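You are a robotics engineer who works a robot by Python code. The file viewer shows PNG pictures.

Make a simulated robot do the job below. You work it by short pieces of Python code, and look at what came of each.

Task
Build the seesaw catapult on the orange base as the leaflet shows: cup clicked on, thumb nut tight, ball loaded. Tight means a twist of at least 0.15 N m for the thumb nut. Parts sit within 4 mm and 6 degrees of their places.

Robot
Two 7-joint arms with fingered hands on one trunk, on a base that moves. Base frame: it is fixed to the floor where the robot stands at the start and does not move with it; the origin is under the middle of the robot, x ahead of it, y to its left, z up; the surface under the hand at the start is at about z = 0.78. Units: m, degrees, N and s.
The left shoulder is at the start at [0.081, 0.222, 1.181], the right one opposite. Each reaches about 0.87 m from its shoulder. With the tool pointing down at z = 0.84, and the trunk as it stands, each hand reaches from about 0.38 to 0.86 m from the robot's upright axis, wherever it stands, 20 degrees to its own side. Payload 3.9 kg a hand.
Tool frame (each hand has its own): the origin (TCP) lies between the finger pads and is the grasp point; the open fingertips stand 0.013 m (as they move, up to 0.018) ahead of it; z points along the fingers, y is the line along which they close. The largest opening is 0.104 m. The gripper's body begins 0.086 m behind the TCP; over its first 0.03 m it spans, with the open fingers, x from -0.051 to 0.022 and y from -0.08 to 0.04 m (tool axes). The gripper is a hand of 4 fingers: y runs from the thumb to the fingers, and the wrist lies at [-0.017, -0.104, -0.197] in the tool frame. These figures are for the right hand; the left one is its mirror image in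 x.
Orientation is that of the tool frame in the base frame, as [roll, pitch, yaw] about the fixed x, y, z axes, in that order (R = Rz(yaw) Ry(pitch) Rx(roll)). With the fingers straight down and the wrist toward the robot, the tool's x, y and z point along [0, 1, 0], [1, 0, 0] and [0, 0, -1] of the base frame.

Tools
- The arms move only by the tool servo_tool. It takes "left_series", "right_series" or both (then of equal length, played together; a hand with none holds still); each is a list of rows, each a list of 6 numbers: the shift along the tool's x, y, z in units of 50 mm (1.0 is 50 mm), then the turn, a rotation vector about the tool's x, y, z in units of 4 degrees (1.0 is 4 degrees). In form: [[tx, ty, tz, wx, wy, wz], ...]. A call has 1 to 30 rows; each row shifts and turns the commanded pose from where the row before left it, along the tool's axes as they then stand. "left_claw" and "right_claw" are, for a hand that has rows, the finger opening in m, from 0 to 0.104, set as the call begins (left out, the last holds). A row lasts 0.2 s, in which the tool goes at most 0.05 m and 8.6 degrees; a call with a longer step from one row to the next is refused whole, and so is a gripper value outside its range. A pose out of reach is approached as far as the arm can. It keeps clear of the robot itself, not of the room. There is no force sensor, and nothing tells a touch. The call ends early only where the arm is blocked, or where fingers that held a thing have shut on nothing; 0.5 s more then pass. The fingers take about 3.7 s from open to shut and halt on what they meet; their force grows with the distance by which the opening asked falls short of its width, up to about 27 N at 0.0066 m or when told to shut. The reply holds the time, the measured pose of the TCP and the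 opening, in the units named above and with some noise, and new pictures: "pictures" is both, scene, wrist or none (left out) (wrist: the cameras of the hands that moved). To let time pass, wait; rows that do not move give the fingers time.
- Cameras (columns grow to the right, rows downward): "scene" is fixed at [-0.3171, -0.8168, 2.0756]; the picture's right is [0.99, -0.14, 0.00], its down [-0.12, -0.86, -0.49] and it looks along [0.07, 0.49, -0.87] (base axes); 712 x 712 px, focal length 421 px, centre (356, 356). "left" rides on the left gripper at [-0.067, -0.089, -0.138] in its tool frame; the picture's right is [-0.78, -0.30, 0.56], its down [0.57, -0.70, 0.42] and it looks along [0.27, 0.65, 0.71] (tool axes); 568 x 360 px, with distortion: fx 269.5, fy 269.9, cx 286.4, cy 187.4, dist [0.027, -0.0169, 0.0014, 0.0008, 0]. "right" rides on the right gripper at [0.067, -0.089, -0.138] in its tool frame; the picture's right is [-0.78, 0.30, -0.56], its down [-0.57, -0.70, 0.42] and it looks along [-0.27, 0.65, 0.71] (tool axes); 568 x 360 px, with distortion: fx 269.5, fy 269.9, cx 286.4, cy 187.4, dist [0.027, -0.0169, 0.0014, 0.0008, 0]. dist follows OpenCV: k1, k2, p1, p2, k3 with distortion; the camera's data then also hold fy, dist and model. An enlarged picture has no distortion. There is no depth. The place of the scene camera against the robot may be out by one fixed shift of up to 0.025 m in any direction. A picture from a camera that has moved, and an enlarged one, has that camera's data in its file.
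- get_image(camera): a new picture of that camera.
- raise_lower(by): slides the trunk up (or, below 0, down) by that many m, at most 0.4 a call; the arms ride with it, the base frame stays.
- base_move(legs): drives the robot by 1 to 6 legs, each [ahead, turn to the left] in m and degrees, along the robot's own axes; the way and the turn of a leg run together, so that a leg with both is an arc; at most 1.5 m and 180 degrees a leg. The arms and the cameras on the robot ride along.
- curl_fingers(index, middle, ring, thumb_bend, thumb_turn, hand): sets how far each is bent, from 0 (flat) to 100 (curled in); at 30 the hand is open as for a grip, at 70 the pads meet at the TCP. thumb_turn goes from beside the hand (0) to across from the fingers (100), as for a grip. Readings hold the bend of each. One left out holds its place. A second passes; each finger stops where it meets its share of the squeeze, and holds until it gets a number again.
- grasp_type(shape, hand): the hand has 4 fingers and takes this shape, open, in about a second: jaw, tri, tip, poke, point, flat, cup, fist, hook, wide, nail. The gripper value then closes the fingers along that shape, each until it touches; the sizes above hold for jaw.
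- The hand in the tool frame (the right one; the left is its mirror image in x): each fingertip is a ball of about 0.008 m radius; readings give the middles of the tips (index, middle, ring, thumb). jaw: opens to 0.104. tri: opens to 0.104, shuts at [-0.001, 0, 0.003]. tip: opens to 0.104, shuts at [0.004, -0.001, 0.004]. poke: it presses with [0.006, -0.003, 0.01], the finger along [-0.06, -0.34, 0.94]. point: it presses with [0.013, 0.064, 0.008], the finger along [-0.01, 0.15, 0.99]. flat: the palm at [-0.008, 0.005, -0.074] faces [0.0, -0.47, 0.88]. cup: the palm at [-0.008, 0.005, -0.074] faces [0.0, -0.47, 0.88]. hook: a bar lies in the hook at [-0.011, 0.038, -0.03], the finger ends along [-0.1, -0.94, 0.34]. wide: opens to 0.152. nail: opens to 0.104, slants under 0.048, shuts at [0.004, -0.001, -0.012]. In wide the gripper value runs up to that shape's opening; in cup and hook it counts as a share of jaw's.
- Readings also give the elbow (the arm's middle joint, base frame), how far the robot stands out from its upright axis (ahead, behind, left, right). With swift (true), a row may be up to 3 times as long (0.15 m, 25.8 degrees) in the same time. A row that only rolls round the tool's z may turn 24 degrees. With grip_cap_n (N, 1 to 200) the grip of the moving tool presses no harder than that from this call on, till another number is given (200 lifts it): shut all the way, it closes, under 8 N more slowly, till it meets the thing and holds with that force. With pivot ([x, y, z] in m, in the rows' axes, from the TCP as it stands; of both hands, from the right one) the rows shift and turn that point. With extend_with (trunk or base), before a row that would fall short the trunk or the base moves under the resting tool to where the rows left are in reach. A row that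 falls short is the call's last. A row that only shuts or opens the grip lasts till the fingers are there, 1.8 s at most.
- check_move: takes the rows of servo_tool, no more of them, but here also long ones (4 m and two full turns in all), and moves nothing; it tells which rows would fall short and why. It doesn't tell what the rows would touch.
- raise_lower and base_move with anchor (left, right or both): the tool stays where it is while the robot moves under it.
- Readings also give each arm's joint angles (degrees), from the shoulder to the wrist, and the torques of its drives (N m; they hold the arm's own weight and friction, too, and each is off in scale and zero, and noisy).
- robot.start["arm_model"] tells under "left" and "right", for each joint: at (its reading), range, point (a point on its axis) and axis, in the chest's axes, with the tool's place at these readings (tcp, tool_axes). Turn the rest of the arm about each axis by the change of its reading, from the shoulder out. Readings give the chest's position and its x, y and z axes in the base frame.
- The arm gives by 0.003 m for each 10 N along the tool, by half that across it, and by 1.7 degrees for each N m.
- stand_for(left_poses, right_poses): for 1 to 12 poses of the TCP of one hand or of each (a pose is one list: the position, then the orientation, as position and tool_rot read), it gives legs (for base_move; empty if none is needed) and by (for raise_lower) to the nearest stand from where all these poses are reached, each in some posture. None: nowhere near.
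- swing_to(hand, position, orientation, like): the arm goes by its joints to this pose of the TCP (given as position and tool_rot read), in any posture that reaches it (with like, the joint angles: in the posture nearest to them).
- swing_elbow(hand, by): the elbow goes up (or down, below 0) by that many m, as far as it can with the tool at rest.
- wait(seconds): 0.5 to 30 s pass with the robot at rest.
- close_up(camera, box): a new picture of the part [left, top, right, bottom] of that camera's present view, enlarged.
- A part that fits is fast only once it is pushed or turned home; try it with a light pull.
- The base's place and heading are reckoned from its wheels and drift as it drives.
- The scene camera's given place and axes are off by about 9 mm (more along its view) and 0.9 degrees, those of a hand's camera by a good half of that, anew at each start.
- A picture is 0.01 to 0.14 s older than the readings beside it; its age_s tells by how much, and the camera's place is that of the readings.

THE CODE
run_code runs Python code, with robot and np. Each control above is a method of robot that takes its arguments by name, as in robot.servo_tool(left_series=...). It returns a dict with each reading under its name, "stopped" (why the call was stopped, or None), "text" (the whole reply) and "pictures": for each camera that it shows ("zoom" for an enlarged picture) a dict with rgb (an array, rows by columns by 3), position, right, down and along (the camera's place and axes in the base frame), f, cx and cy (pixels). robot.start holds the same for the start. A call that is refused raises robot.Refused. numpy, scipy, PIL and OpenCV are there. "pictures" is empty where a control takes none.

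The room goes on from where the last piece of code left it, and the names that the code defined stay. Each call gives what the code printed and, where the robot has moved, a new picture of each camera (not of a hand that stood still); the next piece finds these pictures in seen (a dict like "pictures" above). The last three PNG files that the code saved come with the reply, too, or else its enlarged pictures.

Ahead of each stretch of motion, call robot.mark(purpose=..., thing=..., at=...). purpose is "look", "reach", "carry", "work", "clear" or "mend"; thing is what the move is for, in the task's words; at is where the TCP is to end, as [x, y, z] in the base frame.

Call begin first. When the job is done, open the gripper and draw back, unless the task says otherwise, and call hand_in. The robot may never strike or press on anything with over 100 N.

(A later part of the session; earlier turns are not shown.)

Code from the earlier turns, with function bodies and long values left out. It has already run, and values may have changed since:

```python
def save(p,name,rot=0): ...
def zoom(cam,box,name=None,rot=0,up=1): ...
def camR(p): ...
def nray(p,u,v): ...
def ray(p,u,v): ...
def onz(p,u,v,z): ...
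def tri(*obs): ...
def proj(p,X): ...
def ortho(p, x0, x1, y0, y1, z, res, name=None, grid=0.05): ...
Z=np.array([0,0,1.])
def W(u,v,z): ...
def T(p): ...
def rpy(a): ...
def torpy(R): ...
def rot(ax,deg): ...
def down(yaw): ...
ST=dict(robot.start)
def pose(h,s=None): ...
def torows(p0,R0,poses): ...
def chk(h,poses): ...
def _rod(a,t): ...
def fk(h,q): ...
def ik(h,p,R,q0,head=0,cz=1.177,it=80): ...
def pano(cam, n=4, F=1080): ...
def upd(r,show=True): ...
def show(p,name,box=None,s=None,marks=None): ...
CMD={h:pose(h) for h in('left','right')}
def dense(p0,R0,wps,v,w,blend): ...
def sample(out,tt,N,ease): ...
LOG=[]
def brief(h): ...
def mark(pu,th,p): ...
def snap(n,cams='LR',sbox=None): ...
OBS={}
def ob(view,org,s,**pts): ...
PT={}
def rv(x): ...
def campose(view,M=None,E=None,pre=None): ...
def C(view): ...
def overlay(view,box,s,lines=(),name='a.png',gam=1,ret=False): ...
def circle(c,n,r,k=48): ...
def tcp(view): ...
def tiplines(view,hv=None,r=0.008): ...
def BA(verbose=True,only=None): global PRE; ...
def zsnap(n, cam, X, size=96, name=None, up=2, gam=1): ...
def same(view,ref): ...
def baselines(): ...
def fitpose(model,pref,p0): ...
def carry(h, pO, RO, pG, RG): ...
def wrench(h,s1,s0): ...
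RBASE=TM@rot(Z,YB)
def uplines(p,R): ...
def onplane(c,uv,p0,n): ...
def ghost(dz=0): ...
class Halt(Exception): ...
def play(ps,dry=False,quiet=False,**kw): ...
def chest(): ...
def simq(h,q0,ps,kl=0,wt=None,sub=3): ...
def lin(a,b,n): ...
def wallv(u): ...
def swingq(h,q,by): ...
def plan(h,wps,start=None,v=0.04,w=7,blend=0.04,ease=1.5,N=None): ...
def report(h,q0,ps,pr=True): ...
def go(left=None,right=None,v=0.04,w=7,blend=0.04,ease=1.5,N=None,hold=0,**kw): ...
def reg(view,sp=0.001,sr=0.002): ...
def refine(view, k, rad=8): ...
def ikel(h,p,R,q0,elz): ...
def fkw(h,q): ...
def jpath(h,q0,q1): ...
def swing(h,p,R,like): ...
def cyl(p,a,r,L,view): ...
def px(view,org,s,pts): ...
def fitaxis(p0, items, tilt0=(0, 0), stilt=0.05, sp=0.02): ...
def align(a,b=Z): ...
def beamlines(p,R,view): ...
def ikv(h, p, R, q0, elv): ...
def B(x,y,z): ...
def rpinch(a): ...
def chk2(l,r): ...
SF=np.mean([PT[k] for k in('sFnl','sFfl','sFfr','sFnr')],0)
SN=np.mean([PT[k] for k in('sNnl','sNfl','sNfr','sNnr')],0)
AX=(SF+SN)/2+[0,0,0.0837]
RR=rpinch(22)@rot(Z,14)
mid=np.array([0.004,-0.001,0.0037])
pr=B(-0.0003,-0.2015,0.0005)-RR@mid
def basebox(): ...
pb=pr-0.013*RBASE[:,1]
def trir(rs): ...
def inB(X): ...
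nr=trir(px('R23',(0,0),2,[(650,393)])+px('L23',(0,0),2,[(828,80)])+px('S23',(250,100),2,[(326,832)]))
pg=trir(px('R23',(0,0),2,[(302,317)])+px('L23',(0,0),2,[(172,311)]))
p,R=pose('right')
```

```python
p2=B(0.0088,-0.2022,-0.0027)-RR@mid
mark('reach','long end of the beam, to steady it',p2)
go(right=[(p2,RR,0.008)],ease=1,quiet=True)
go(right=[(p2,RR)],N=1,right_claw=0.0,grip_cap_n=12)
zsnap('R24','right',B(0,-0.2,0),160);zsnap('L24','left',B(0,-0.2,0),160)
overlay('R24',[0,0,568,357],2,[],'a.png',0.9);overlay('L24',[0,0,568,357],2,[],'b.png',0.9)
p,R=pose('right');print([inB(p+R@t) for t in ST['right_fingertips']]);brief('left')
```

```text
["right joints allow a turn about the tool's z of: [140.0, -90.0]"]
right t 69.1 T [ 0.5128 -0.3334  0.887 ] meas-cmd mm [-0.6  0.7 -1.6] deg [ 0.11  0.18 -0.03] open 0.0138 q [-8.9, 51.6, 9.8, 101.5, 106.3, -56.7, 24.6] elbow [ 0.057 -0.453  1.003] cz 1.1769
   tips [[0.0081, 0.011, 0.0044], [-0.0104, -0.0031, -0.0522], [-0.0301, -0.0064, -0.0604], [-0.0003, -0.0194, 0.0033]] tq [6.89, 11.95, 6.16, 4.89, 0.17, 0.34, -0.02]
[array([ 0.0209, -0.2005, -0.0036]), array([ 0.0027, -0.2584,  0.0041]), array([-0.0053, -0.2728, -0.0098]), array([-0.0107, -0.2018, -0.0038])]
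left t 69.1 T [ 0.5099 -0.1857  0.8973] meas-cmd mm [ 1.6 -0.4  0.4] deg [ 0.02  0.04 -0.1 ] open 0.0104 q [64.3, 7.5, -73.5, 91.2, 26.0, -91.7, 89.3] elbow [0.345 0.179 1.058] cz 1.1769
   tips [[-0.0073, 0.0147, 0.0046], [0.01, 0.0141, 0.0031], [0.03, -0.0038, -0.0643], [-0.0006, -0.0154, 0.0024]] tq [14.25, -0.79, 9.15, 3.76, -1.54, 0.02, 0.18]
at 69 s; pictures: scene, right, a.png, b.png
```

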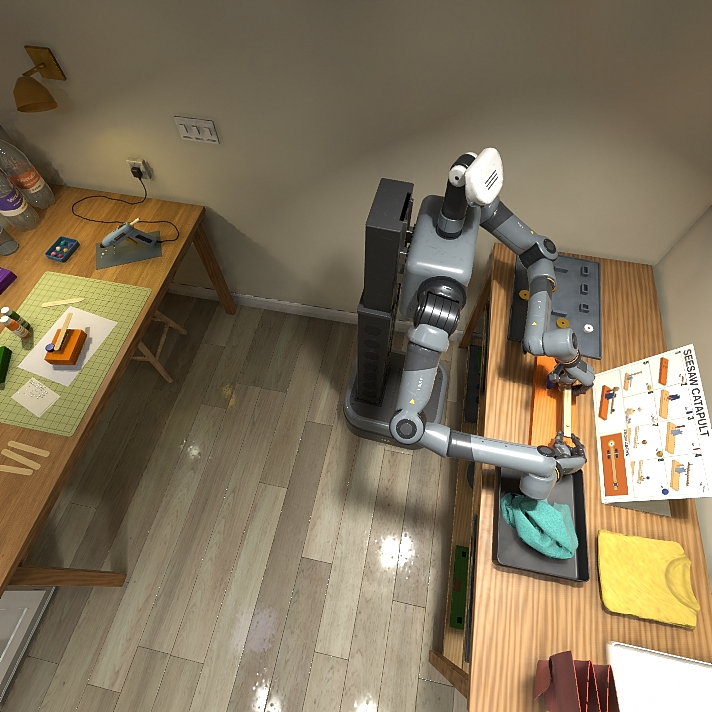

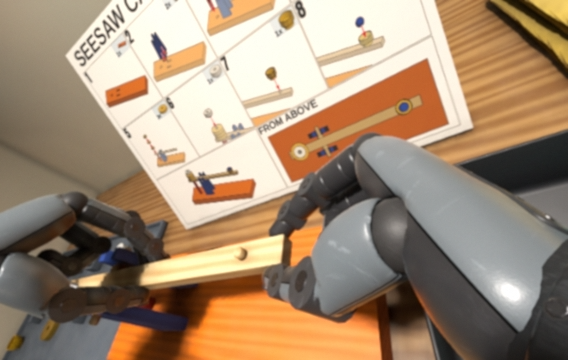

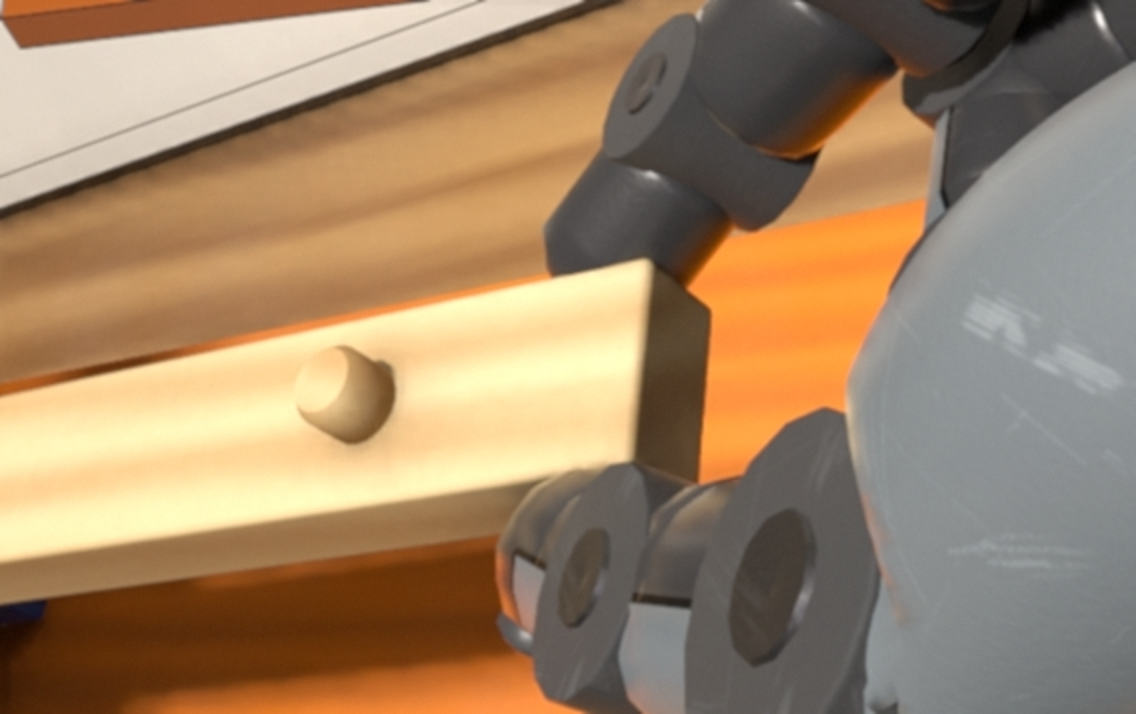

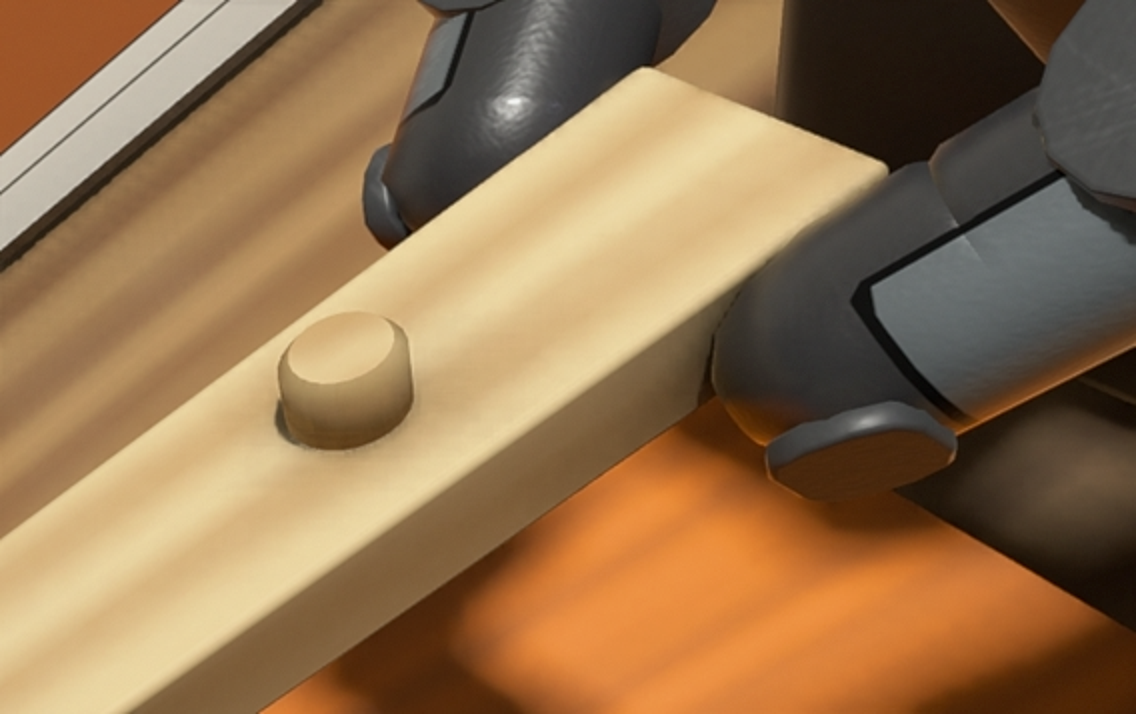

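```python
pl,Rl=CMD['left'];p3=p2+RBASE@[-0.0052,0.0005,0.004]
mark('clear','beam',pl+[0,0,0.085])
go(left=[(pl,Rl)],N=3,left_claw=0.05,quiet=True)
go(left=[(pl+[0,0,0.04],Rl,0.02),(pl+W(0,0.025,0.09),Rl,0.03)],right=[(p3,RR)],blend=0.015,left_claw=0.06)
snap('25','LR')
overlay('L25',[500,500,2000,1442],0.9,beamlines(AX,RBASE,'L25')+uplines(SN,RBASE),'L.png',0.7)
overlay('R25',[0,760,1400,1442],1,beamlines(AX,RBASE,'R25')+uplines(SF,RBASE),'R.png',0.7)
for e in LOG:
    if len(e)>2 and 'left' in e[2] and len(e[2]['left'])>10: print(simq('left',e[3]['left'],e[2]['left'])[-1],e[1]['left_joint angles'])
for k,v in(('w1','L0'),('w3','L1')):
    pts={'w1':px('L0',(1290,380),1.5,[(949,882),(820,779),(835,982)]),'w3':px('L1',(1240,540),1.5,[(645,885),(750,793)])}[k]
    print(k,[np.linalg.norm((o+d*(PT[k][2]-o[2])/d[2]-PT[k])) for o,d in pts])
print('hole r',[np.linalg.norm((o+d*(PT['w1'][2]-o[2])/d[2]-PT['w1'])) for o,d in px('L0',(1290,380),1.5,[(796,878),(847,878)])])
```

```text
["left joints allow a turn about the tool's z of: [160.0, -80.0]", "right joints allow a turn about the tool's z of: [140.0, -100.0]"]
left t 72.7 T [ 0.5094 -0.1618  0.9864] meas-cmd mm [ 1.2 -1.5 -0.5] deg [ 0.12  0.04 -0.1 ] open 0.0603 q [71.1, 13.9, -66.7, 101.2, 35.1, -99.7, 88.1] elbow [0.365 0.199 1.098] cz 1.1776
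   tips [[-0.0104, 0.0382, 0.0045], [0.0109, 0.0367, 0.0039], [0.0302, -0.0072, -0.0535], [-0.0001, -0.0392, 0.0033]] tq [13.52, 1.2, 9.38, 3.08, -1.3, -0.07, 0.08]
right t 72.7 T [ 0.5086 -0.334   0.8928] meas-cmd mm [ 0.4 -0.5  0.2] deg [ 0.25  0.03 -0.12] open 0.0132 q [-10.1, 51.7, 10.5, 102.8, 106.4, -56.5, 25.0] elbow [ 0.05  -0.455  1.004] cz 1.1776
   tips [[0.0081, 0.011, 0.0044], [-0.0108, -0.0016, -0.0566], [-0.0305, -0.0046, -0.0649], [0.0004, -0.0194, 0.0033]] tq [7.14, 11.17, 5.79, 5.15, 0.36, 0.27, -0.02]
(array([  37.6194,   -0.6285,  -55.092 ,  102.2659,   -2.5091, -104.3141,   63.4168]), array([0.2615, 0.1734, 0.956 ])) [53.8, 13.7, -65.9, 107.1, 18.8, -101.8, 82.2]
(array([ 25.1091,   0.8791, -45.1411, 107.9047,  -6.6565, -95.9752,  42.3637]), array([0.215 , 0.1945, 0.9231])) [35.4, 14.3, -53.0, 111.0, 7.2, -95.4, 56.7]
(array([ 43.5717,  -9.9547, -53.5001,  86.3233,  -3.2686, -99.037 ,  64.1025]), array([0.2686, 0.1229, 0.9789])) [66.4, 8.0, -71.6, 93.0, 27.9, -94.6, 88.4]
w1 [np.float64(0.022067619118037302), np.float64(0.021952448395222274), np.float64(0.021792116639753327)]
w3 [np.float64(0.021764821810047373), np.float64(0.022001995079903608)]
hole r [np.float64(0.004575902865604476), np.float64(0.00460035281195663)]
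at 73 s; pictures: scene, right, left, L.png, R.png
```

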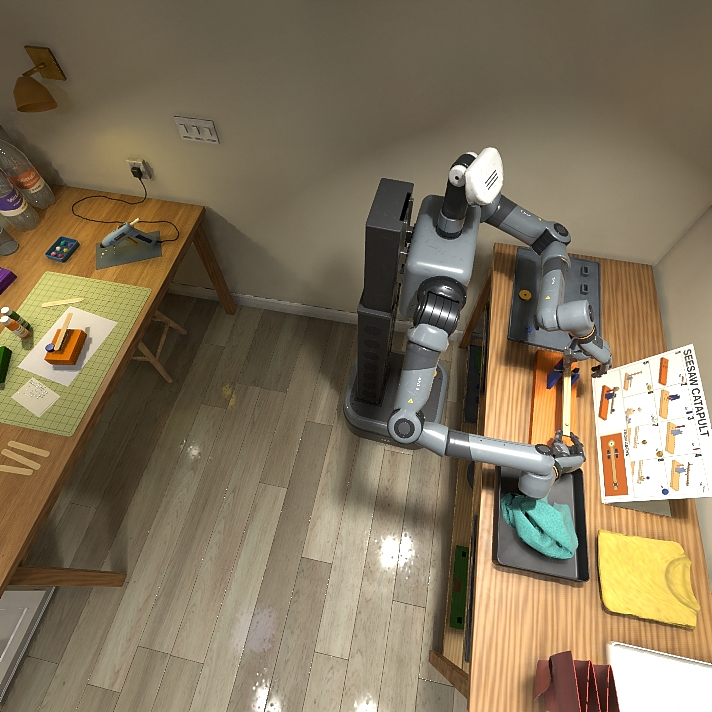

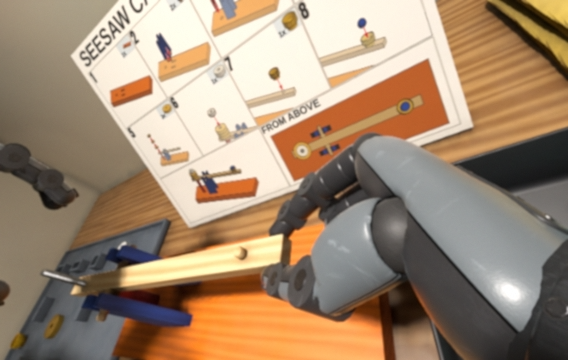

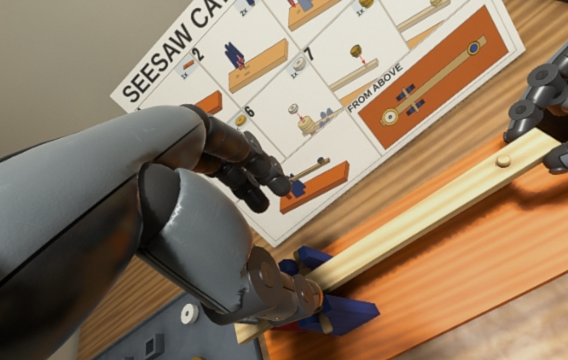

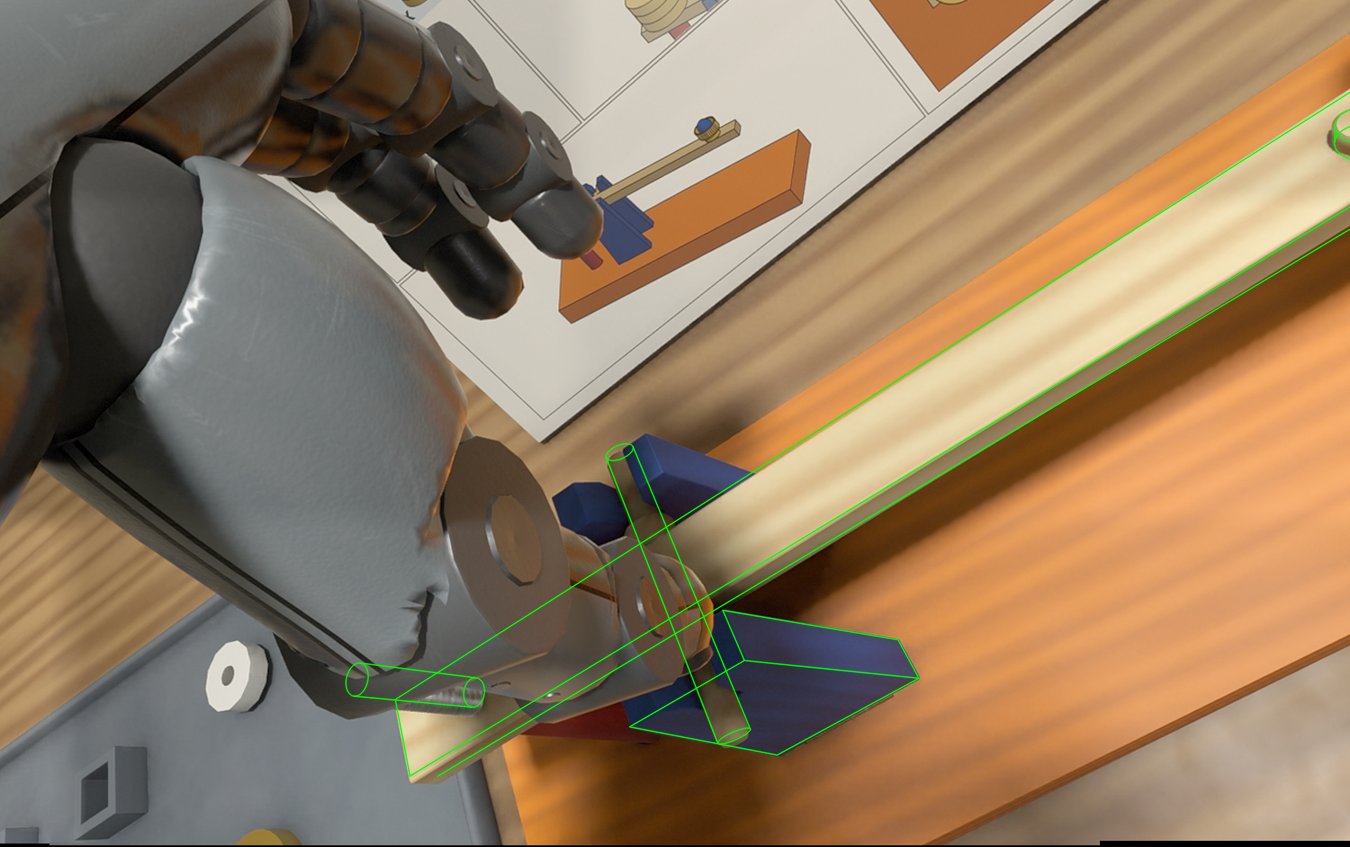

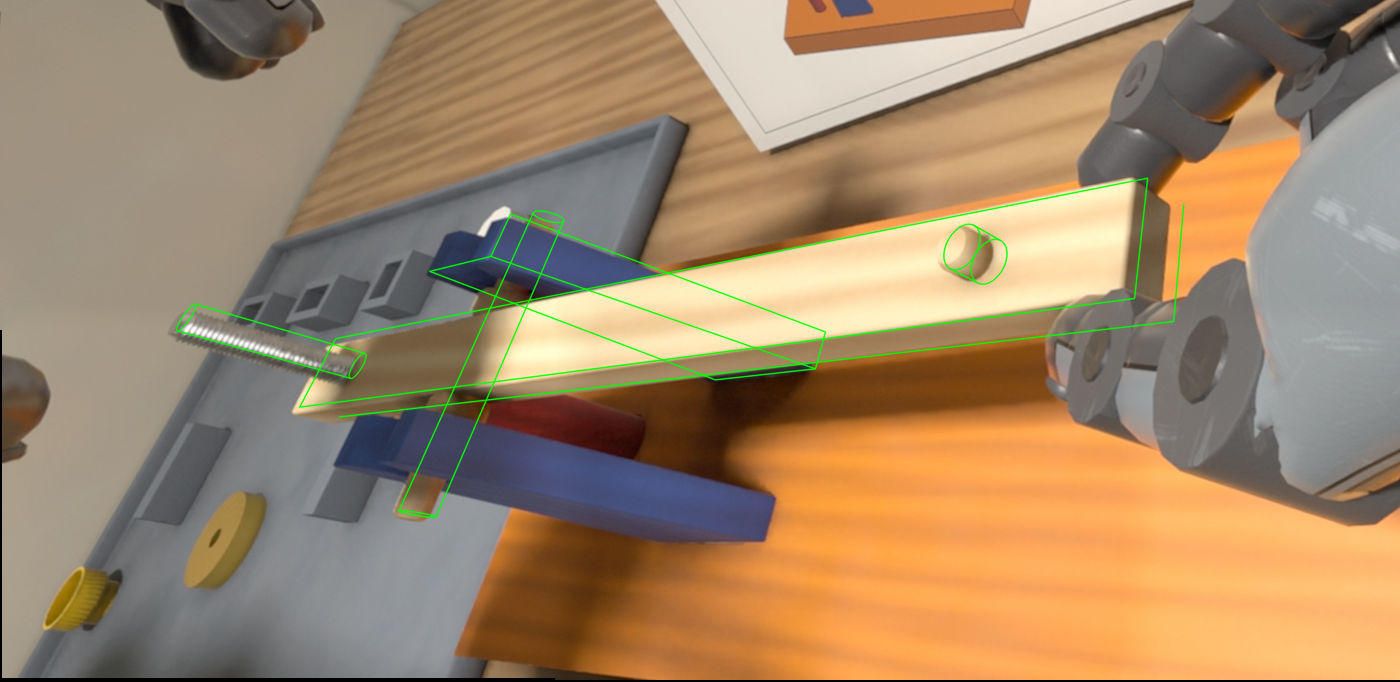

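```python
STUD=B(0,.062,.0482)
def trip(h,q,a,Ra,b,Rb_):
    ps=lin((a,Ra),(a+[0,0,0.05],Ra),3)+lin((a+[0,0,0.05],Ra),(b,Rb_),10)
    o=simq(h,q,ps);Q=np.array([x[0] for x in o]);E=np.array([x[1] for x in o])
    return 'gap %.3f q2min %.0f q4max %.0f q6min %.0f'%((wallv(E[:,0])-E[:,1]).min(),Q[:,1].min(),Q[:,3].max(),Q[:,5].min()),E[0].round(3),E[-1].round(3),Q[-1].round(0)
for k in('w3','w1','w2','nut'):
    for y0,y1 in((-10,-30),(-10,-45),(-30,-30),(-40,-40)):
        q=ikv('left',PT[k]+[0,0,0.05],down(y0),[2.2, 40.0, -20.1, 125.5, 18.7, -83.7, 33.3],0.385)
        q=simq('left',q,lin((PT[k]+[0,0,0.05],down(y0)),(PT[k],down(y0)),3))[-1][0]
        print(k,y0,y1,*trip('left',q,PT[k],down(y0),STUD+[0,0,0.03],down(y1)))
```

```text
w3 -10 -30 gap 0.129 q2min 14 q4max 122 q6min -96 [0.146 0.356 0.93 ] [0.28  0.247 0.968] [ 38.  14. -43. 116.  21. -96.  35.]
w3 -10 -45 gap 0.129 q2min 18 q4max 122 q6min -91 [0.146 0.356 0.93 ] [0.286 0.266 0.977] [ 39.  18. -40. 117.  33. -91.  23.]
w3 -30 -30 gap 0.105 q2min 15 q4max 122 q6min -96 [0.152 0.378 0.945] [0.283 0.252 0.972] [ 39.  15. -44. 117.  22. -96.  36.]
w3 -40 -40 gap 0.104 q2min 17 q4max 122 q6min -92 [0.158 0.38  0.948] [0.285 0.262 0.975] [ 39.  17. -41. 117.  29. -92.  27.]
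w1 -10 -30 gap 0.098 q2min 10 q4max 132 q6min -98 [0.047 0.377 0.933] [0.27  0.232 0.958] [ 36.  10. -41. 116.  17. -98.  32.]
w1 -10 -45 gap 0.098 q2min 14 q4max 132 q6min -93 [0.047 0.377 0.933] [0.277 0.25  0.966] [ 37.  14. -38. 116.  30. -93.  19.]
w1 -30 -30 gap 0.101 q2min 7 q4max 131 q6min -98 [0.062 0.375 0.93 ] [0.262 0.22  0.952] [ 35.   7. -40. 115.  15. -98.  29.]
w1 -40 -40 gap 0.102 q2min 9 q4max 129 q6min -96 [0.074 0.374 0.93 ] [0.264 0.227 0.953] [ 35.   9. -37. 115.  22. -96.  20.]
w2 -10 -30 gap 0.093 q2min 11 q4max 144 q6min -98 [-0.032  0.378  0.954] [0.271 0.234 0.959] [ 36.  11. -41. 116.  18. -97.  32.]
w2 -10 -45 gap 0.093 q2min 15 q4max 144 q6min -93 [-0.032  0.378  0.954] [0.28  0.255 0.969] [ 38.  15. -39. 116.  31. -92.  20.]
w2 -30 -30 gap 0.096 q2min 8 q4max 143 q6min -98 [-0.025  0.375  0.949] [0.265 0.224 0.954] [ 35.   8. -40. 115.  16. -98.  30.]
w2 -40 -40 gap 0.097 q2min 10 q4max 142 q6min -95 [-0.015  0.375  0.945] [0.269 0.235 0.957] [ 36.  10. -38. 116.  24. -95.  22.]
nut -10 -30 gap 0.158 q2min 14 q4max 116 q6min -96 [0.217 0.331 0.947] [0.281 0.249 0.969] [ 38.  14. -43. 116.  21. -96.  36.]
nut -10 -45 gap 0.158 q2min 18 q4max 117 q6min -91 [0.217 0.331 0.947] [0.287 0.267 0.978] [ 39.  18. -41. 117.  33. -91.  23.]
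nut -30 -30 gap 0.138 q2min 15 q4max 117 q6min -96 [0.224 0.349 0.961] [0.284 0.253 0.972] [ 39.  15. -44. 117.  22. -96.  37.]
nut -40 -40 gap 0.132 q2min 18 q4max 117 q6min -91 [0.231 0.354 0.969] [0.288 0.268 0.98 ] [ 40.  18. -42. 117.  30. -91.  29.]
at 73 s; pictures: none, as the robot has not moved
```

```python
Rw=down(-25);gw=PT['w3'].copy();gw[2]=0.7968;gw-=Rw@[0.0003,-0.0005,0]
q1=ikv('left',gw+[0,0,0.06],Rw,ST['left_joint angles'],0.375);print(q1);jpath('left',ST['left_joint angles'],q1)
```

```text
[ 12.1796  34.9429 -27.3733 121.2648  26.9361 -75.3995  19.8023]
  tcp [ 0.51  -0.161  0.986] z [-0.01 -0.01 -1.  ] elbow [0.367 0.2   1.1  ]
  tcp [ 0.517 -0.132  0.968] z [-0.09 -0.05 -0.99] elbow [0.351 0.232 1.06 ]
  tcp [ 0.527 -0.094  0.948] z [-0.13 -0.09 -0.99] elbow [0.326 0.264 1.024]
  tcp [ 0.537 -0.046  0.926] z [-0.14 -0.11 -0.98] elbow [0.294 0.294 0.993]
  tcp [0.542 0.01  0.902] z [-0.11 -0.11 -0.99] elbow [0.254 0.323 0.969]
  tcp [0.541 0.072 0.878] z [-0.06 -0.07 -1.  ] elbow [0.21  0.349 0.952]
  tcp [0.533 0.14  0.856] z [-0. -0. -1.] elbow [0.162 0.373 0.945]
at 73 s; pictures: none, as the robot has not moved
```

```python
mark('reach','first brass weight',gw)
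go(left=[(W(0.525,0.01,0.985),down(-15))],v=0.045)
q1=ikv('left',gw+[0,0,0.05],Rw,ST['left_joint angles'],0.375);jpath('left',ST['left_joint angles'],q1)
snap('26','L');zsnap('S26','scene',B(0,0,-0.03),118,'S.png',1.5)
swing('left',gw+[0,0,0.05],Rw,q1)
def wlines(c,a=Z): return [circle(c,a,0.022),circle(c,a,0.0046),circle(c-np.array(a)*0.01,a,0.022)]
zsnap('L27','left',PT['w3'],170);overlay('L27',[0,0,568,357],2,wlines(PT['w3']),'a.png',0.8)
```

```text
["left joints allow a turn about the tool's z of: [230.0, -100.0]"]
left t 74.3 T [0.5258 0.0096 0.9835] meas-cmd mm [ 0.8 -0.4 -1.5] deg [-0.03 -0.1  -0.1 ] open 0.0603 q [55.6, 46.5, -56.7, 125.8, 40.0, -86.3, 66.7] elbow [0.315 0.375 1.093] cz 1.1767
   tips [[-0.0104, 0.0382, 0.0045], [0.0109, 0.0367, 0.0039], [0.0302, -0.0072, -0.0535], [-0.0001, -0.0392, 0.0033]] tq [13.57, 3.97, 9.58, 3.4, -1.26, 0.2, 0.12]
  tcp [0.527 0.01  0.985] z [ 0. -0. -1.] elbow [0.317 0.374 1.091]
  tcp [0.529 0.017 0.968] z [-0.01 -0.02 -1.  ] elbow [0.3   0.376 1.06 ]
  tcp [0.533 0.03  0.949] z [-0.02 -0.04 -1.  ] elbow [0.279 0.377 1.03 ]
  tcp [0.537 0.048 0.928] z [-0.01 -0.04 -1.  ] elbow [0.253 0.377 1.003]
  tcp [0.539 0.073 0.904] z [-0.01 -0.04 -1.  ] elbow [0.225 0.377 0.979]
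  tcp [0.538 0.103 0.877] z [-0.   -0.03 -1.  ] elbow [0.193 0.376 0.959]
  tcp [0.533 0.14  0.846] z [-0. -0. -1.] elbow [0.159 0.373 0.943]
left t 76.3 T [0.5325 0.1385 0.8456] meas-cmd mm [-0.5  0.1 -1.2] deg [ 0.04  0.09 -0.1 ] open 0.0603 q [12.1, 34.7, -28.2, 120.0, 26.6, -73.9, 19.5] elbow [0.158 0.372 0.946] cz 1.1768
   tips [[-0.0104, 0.0382, 0.0045], [0.0109, 0.0367, 0.0039], [0.0302, -0.0072, -0.0535], [-0.0001, -0.0392, 0.0033]] tq [10.27, 2.94, 6.22, 7.09, -1.05, 0.59, 0.13]
at 76 s; pictures: scene, left, L.png, S.png, a.png
```

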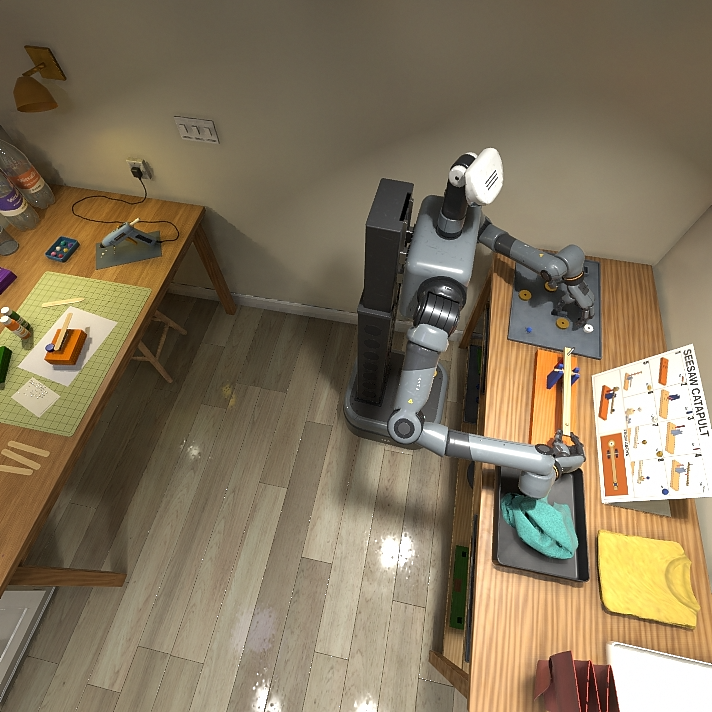

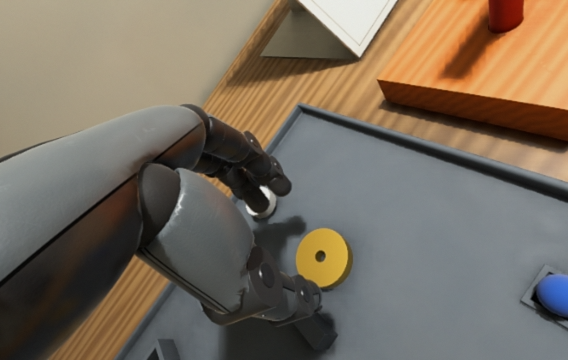

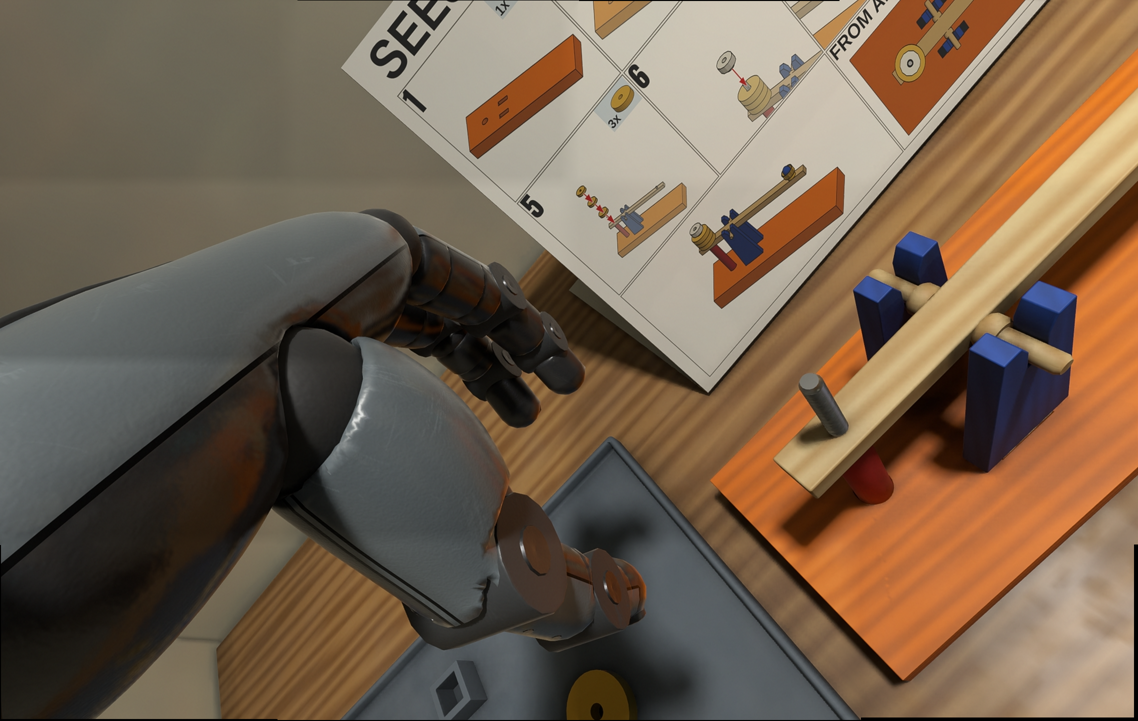

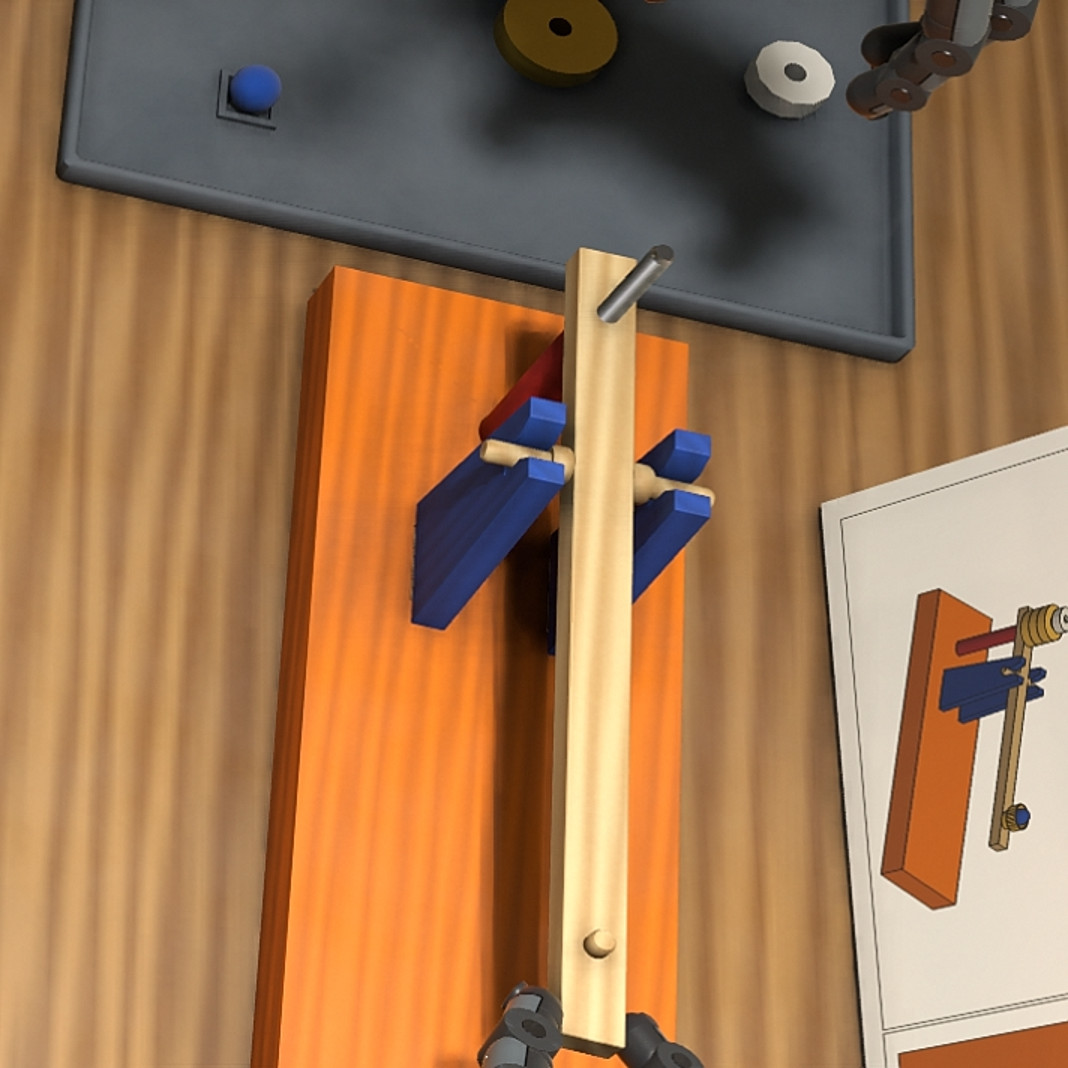

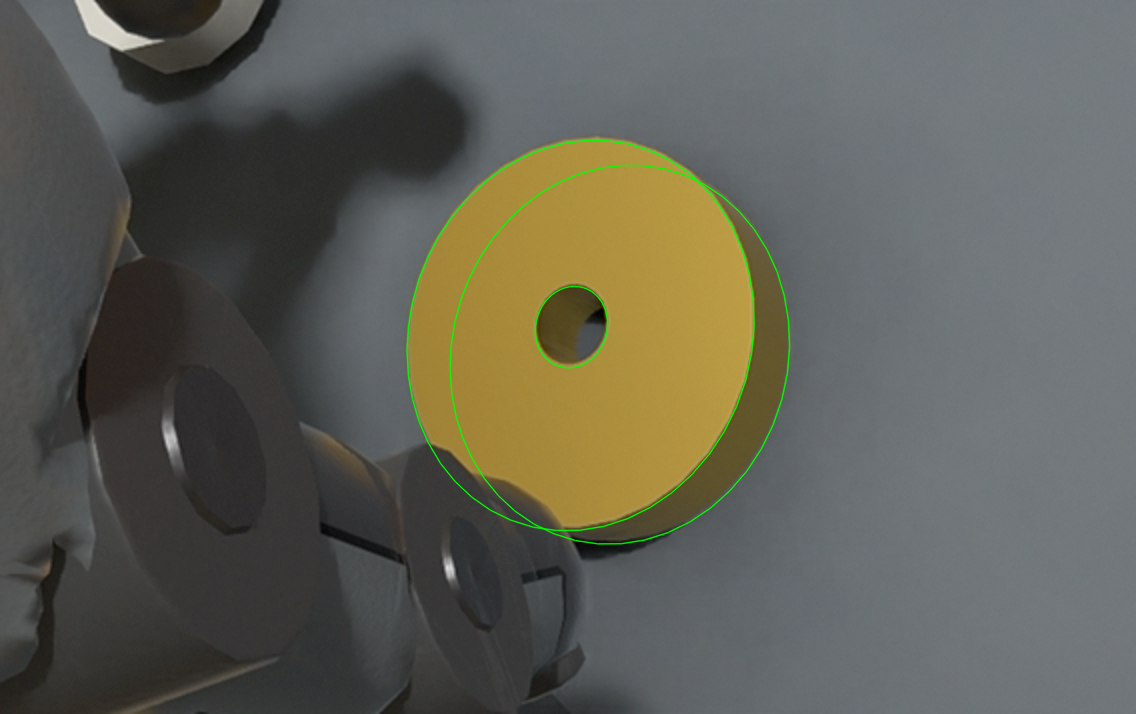

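```python
s0=dict(ST)
go(left=[(gw+[0,0,0.008],Rw,0.02),(gw,Rw,0.006)],blend=0.003);print(wrench('left',ST,s0))
go(left=[(gw,Rw)],N=1,left_claw=0.0,grip_cap_n=12)
zsnap('L28','left',PT['w3'],170);overlay('L28',[0,0,568,357],2,wlines(PT['w3'])+tiplines('L28'),'a.png',0.8)
overlay('L26',[1380,440,2200,1400],1.4,[],'b.png',0.8)
zsnap('R28','right',B(0,0.03,0),200);overlay('R28',[0,0,568,357],2.4,[],'c.png',0.8)
```

```text
["left joints allow a turn about the tool's z of: [210.0, -110.0]"]
left t 77.5 T [0.5335 0.1379 0.7985] meas-cmd mm [ 0.5 -0.4  1.7] deg [-0.09  0.04 -0.  ] open 0.0603 q [9.4, 33.5, -30.9, 114.7, 23.2, -66.9, 18.4] elbow [0.145 0.369 0.937] cz 1.1768
   tips [[-0.0104, 0.0382, 0.0045], [0.0109, 0.0367, 0.0039], [0.0302, -0.0072, -0.0535], [-0.0001, -0.0392, 0.0033]] tq [9.17, 2.17, 5.76, 7.25, -0.94, 0.7, 0.12]
(array([ 0.3, -0.9, -0.8]), array([-1.1 , -0.77, -0.46,  0.16,  0.11,  0.11, -0.01]))
["left joints allow a turn about the tool's z of: [210.0, -110.0]"]
left t 79.4 T [0.5335 0.1379 0.7982] meas-cmd mm [ 0.5 -0.4  1.4] deg [-0.13 -0.05  0.  ] open 0.0355 q [9.4, 33.5, -30.9, 114.7, 23.2, -66.8, 18.4] elbow [0.145 0.369 0.937] cz 1.1767
   tips [[-0.0095, 0.0234, 0.004], [0.0113, 0.0251, 0.0043], [0.0304, -0.0072, -0.0597], [0.0001, -0.0293, 0.0036]] tq [9.52, 2.45, 6.1, 7.04, -1.01, 0.65, 0.12]
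at 79 s; pictures: scene, left, a.png, b.png, c.png
```

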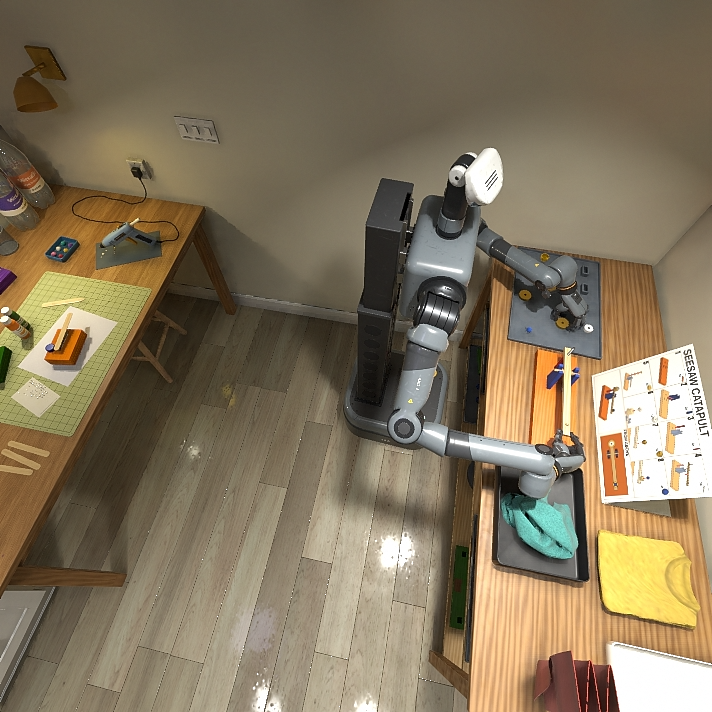

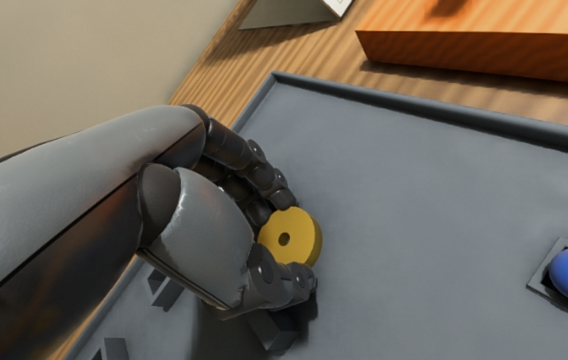

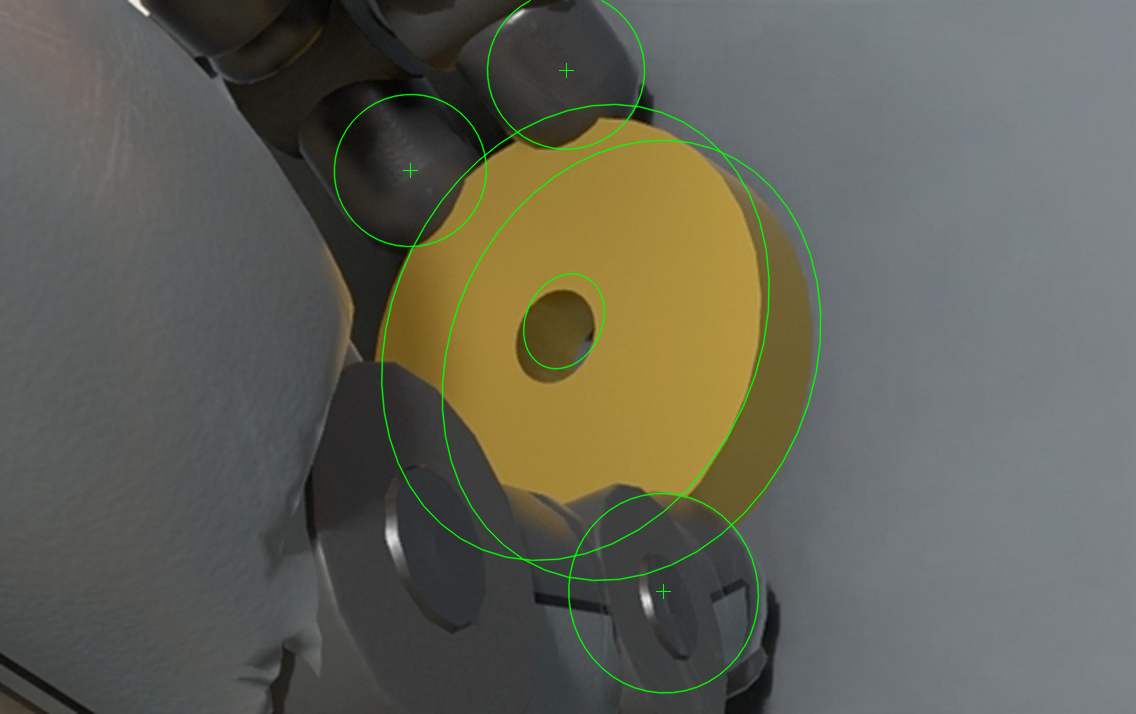

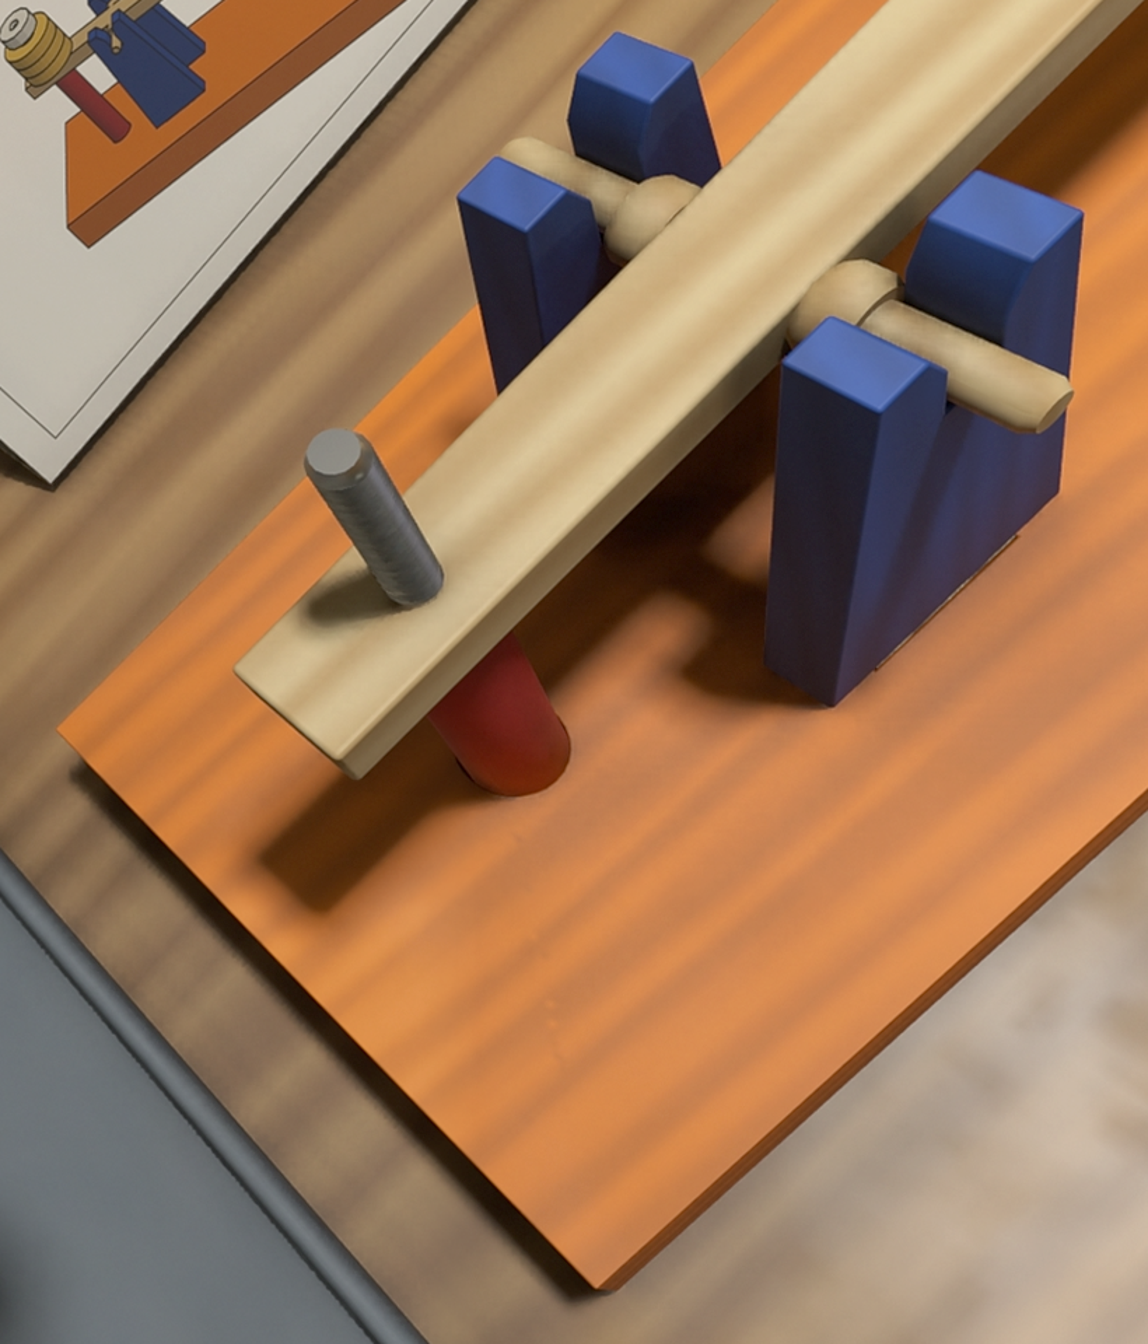

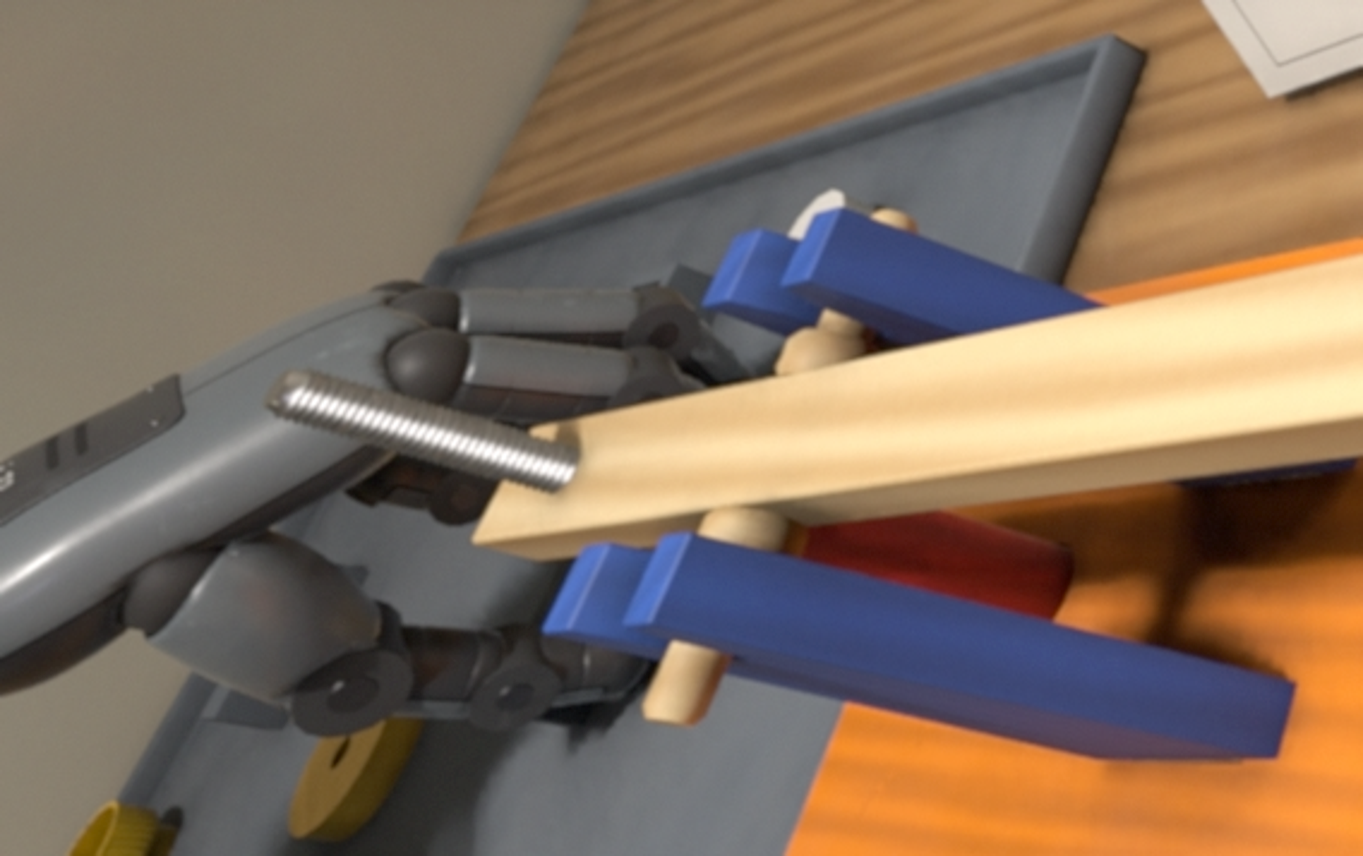

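```python
ob('L26',(1380,440),1.4,bfl=(56,731),bnl=(598,1289),lfi=(57,437),Nnls=(833,707),Kstud=(333.5,451),Knl=(342,760),Kfl=(232,667))
ob('L26',(0,0),0.5,fan=(909.8,62.7),faBL=(908.5,135))
ob('R28',(0,0),2.4,lfi=(1277,64),lfo=(1270,98),Nnrs=(1276,759),Nfrs=(1295,684),Knl=(470,543))
ob('S26',(0,0),1.5,Kstud=(662.5,253.5),Knl=(580,247))
reg('L26');reg('R28')
STUD=trir([ray(C(v),*OBS[(v,'Kstud')]) for v in('L26','S26')]+px('R28',(0,0),2.4,[(279,389)]));print(T(STUD),inB(STUD))
print(inB(trir([ray(C(v),*OBS[(v,'Knl')]) for v in('L26','S26','R28')])))
o,d=px('L28',(0,0),2,[(555.5,335.5)])[0];X=o+d*(0.7946-o[2])/d[2];p,R=tcp('L28');wt=R.T@(X-p);print('weight top in tool',wt)
tgt=STUD+[0,0,0.0155]-Rw@wt
mark('carry','first brass weight',tgt)
go(left=[(gw+[0,0,0.02],Rw,0.01),(gw+W(-0.005,-0.06,0.14),Rw,0.035),(tgt+W(0,0.02,0.022),Rw,0.035),(tgt,Rw,0.012)],blend=0.03)
zsnap('L29','left',STUD+[0,0,0.015],170);zsnap('R29','right',B(0,0.03,0),200);same('R29','R28');zsnap('S29','scene',B(0,0,-0.03),118)
p,R=tcp('L29');wl=wlines(p+R@wt)
overlay('L29',[0,0,568,357],2,wl,'a.png',0.8);overlay('R29',[0,0,568,357],2.4,[],'b.png',0.8);overlay('S29',[340,60,560,260],4,[],'c.png',0.8)
```

```text
reg L26 [-0.2 -0.8 -0.4  0.8 -2.4 -0.7] res [ 0.1 -1.8  0.4 -0.7 -1.2  0.5  0.3  3.   0.4 -0.1 -0.6  0. ]
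reg R28 [-0.6  0.1  0.   0.8 -0.6  1.4] res [-0.1  0.6 -0.4 -0.6  0.   0.1  0.3  0. ]
  miss mm [0.36, 0.49, 0.14]
[ 0.5078 -0.0643  0.9425] [-0.0014  0.0625  0.0488]
  miss mm [0.28, 0.27, 0.24]
[-0.0121  0.0877  0.0064]
weight top in tool [ 0.0015 -0.0024  0.0036]
["left joints allow a turn about the tool's z of: [220.0, -40.0]"]
left t 82.7 T [ 0.509  -0.0663  0.9612] meas-cmd mm [-0.4  0.4 -0.4] deg [-0.1   0.27 -0.  ] open 0.0338 q [38.6, 14.1, -45.4, 115.2, 17.9, -96.3, 41.1] elbow [0.276 0.25  0.966] cz 1.1767
   tips [[-0.0086, 0.0224, 0.0045], [0.0113, 0.0251, 0.0043], [0.03, -0.0048, -0.0659], [0.0001, -0.0281, 0.0032]] tq [12.79, -2.35, 6.3, 6.43, -1.19, 0.8, 0.15]
at 83 s; pictures: scene, left, a.png, b.png, c.png
```

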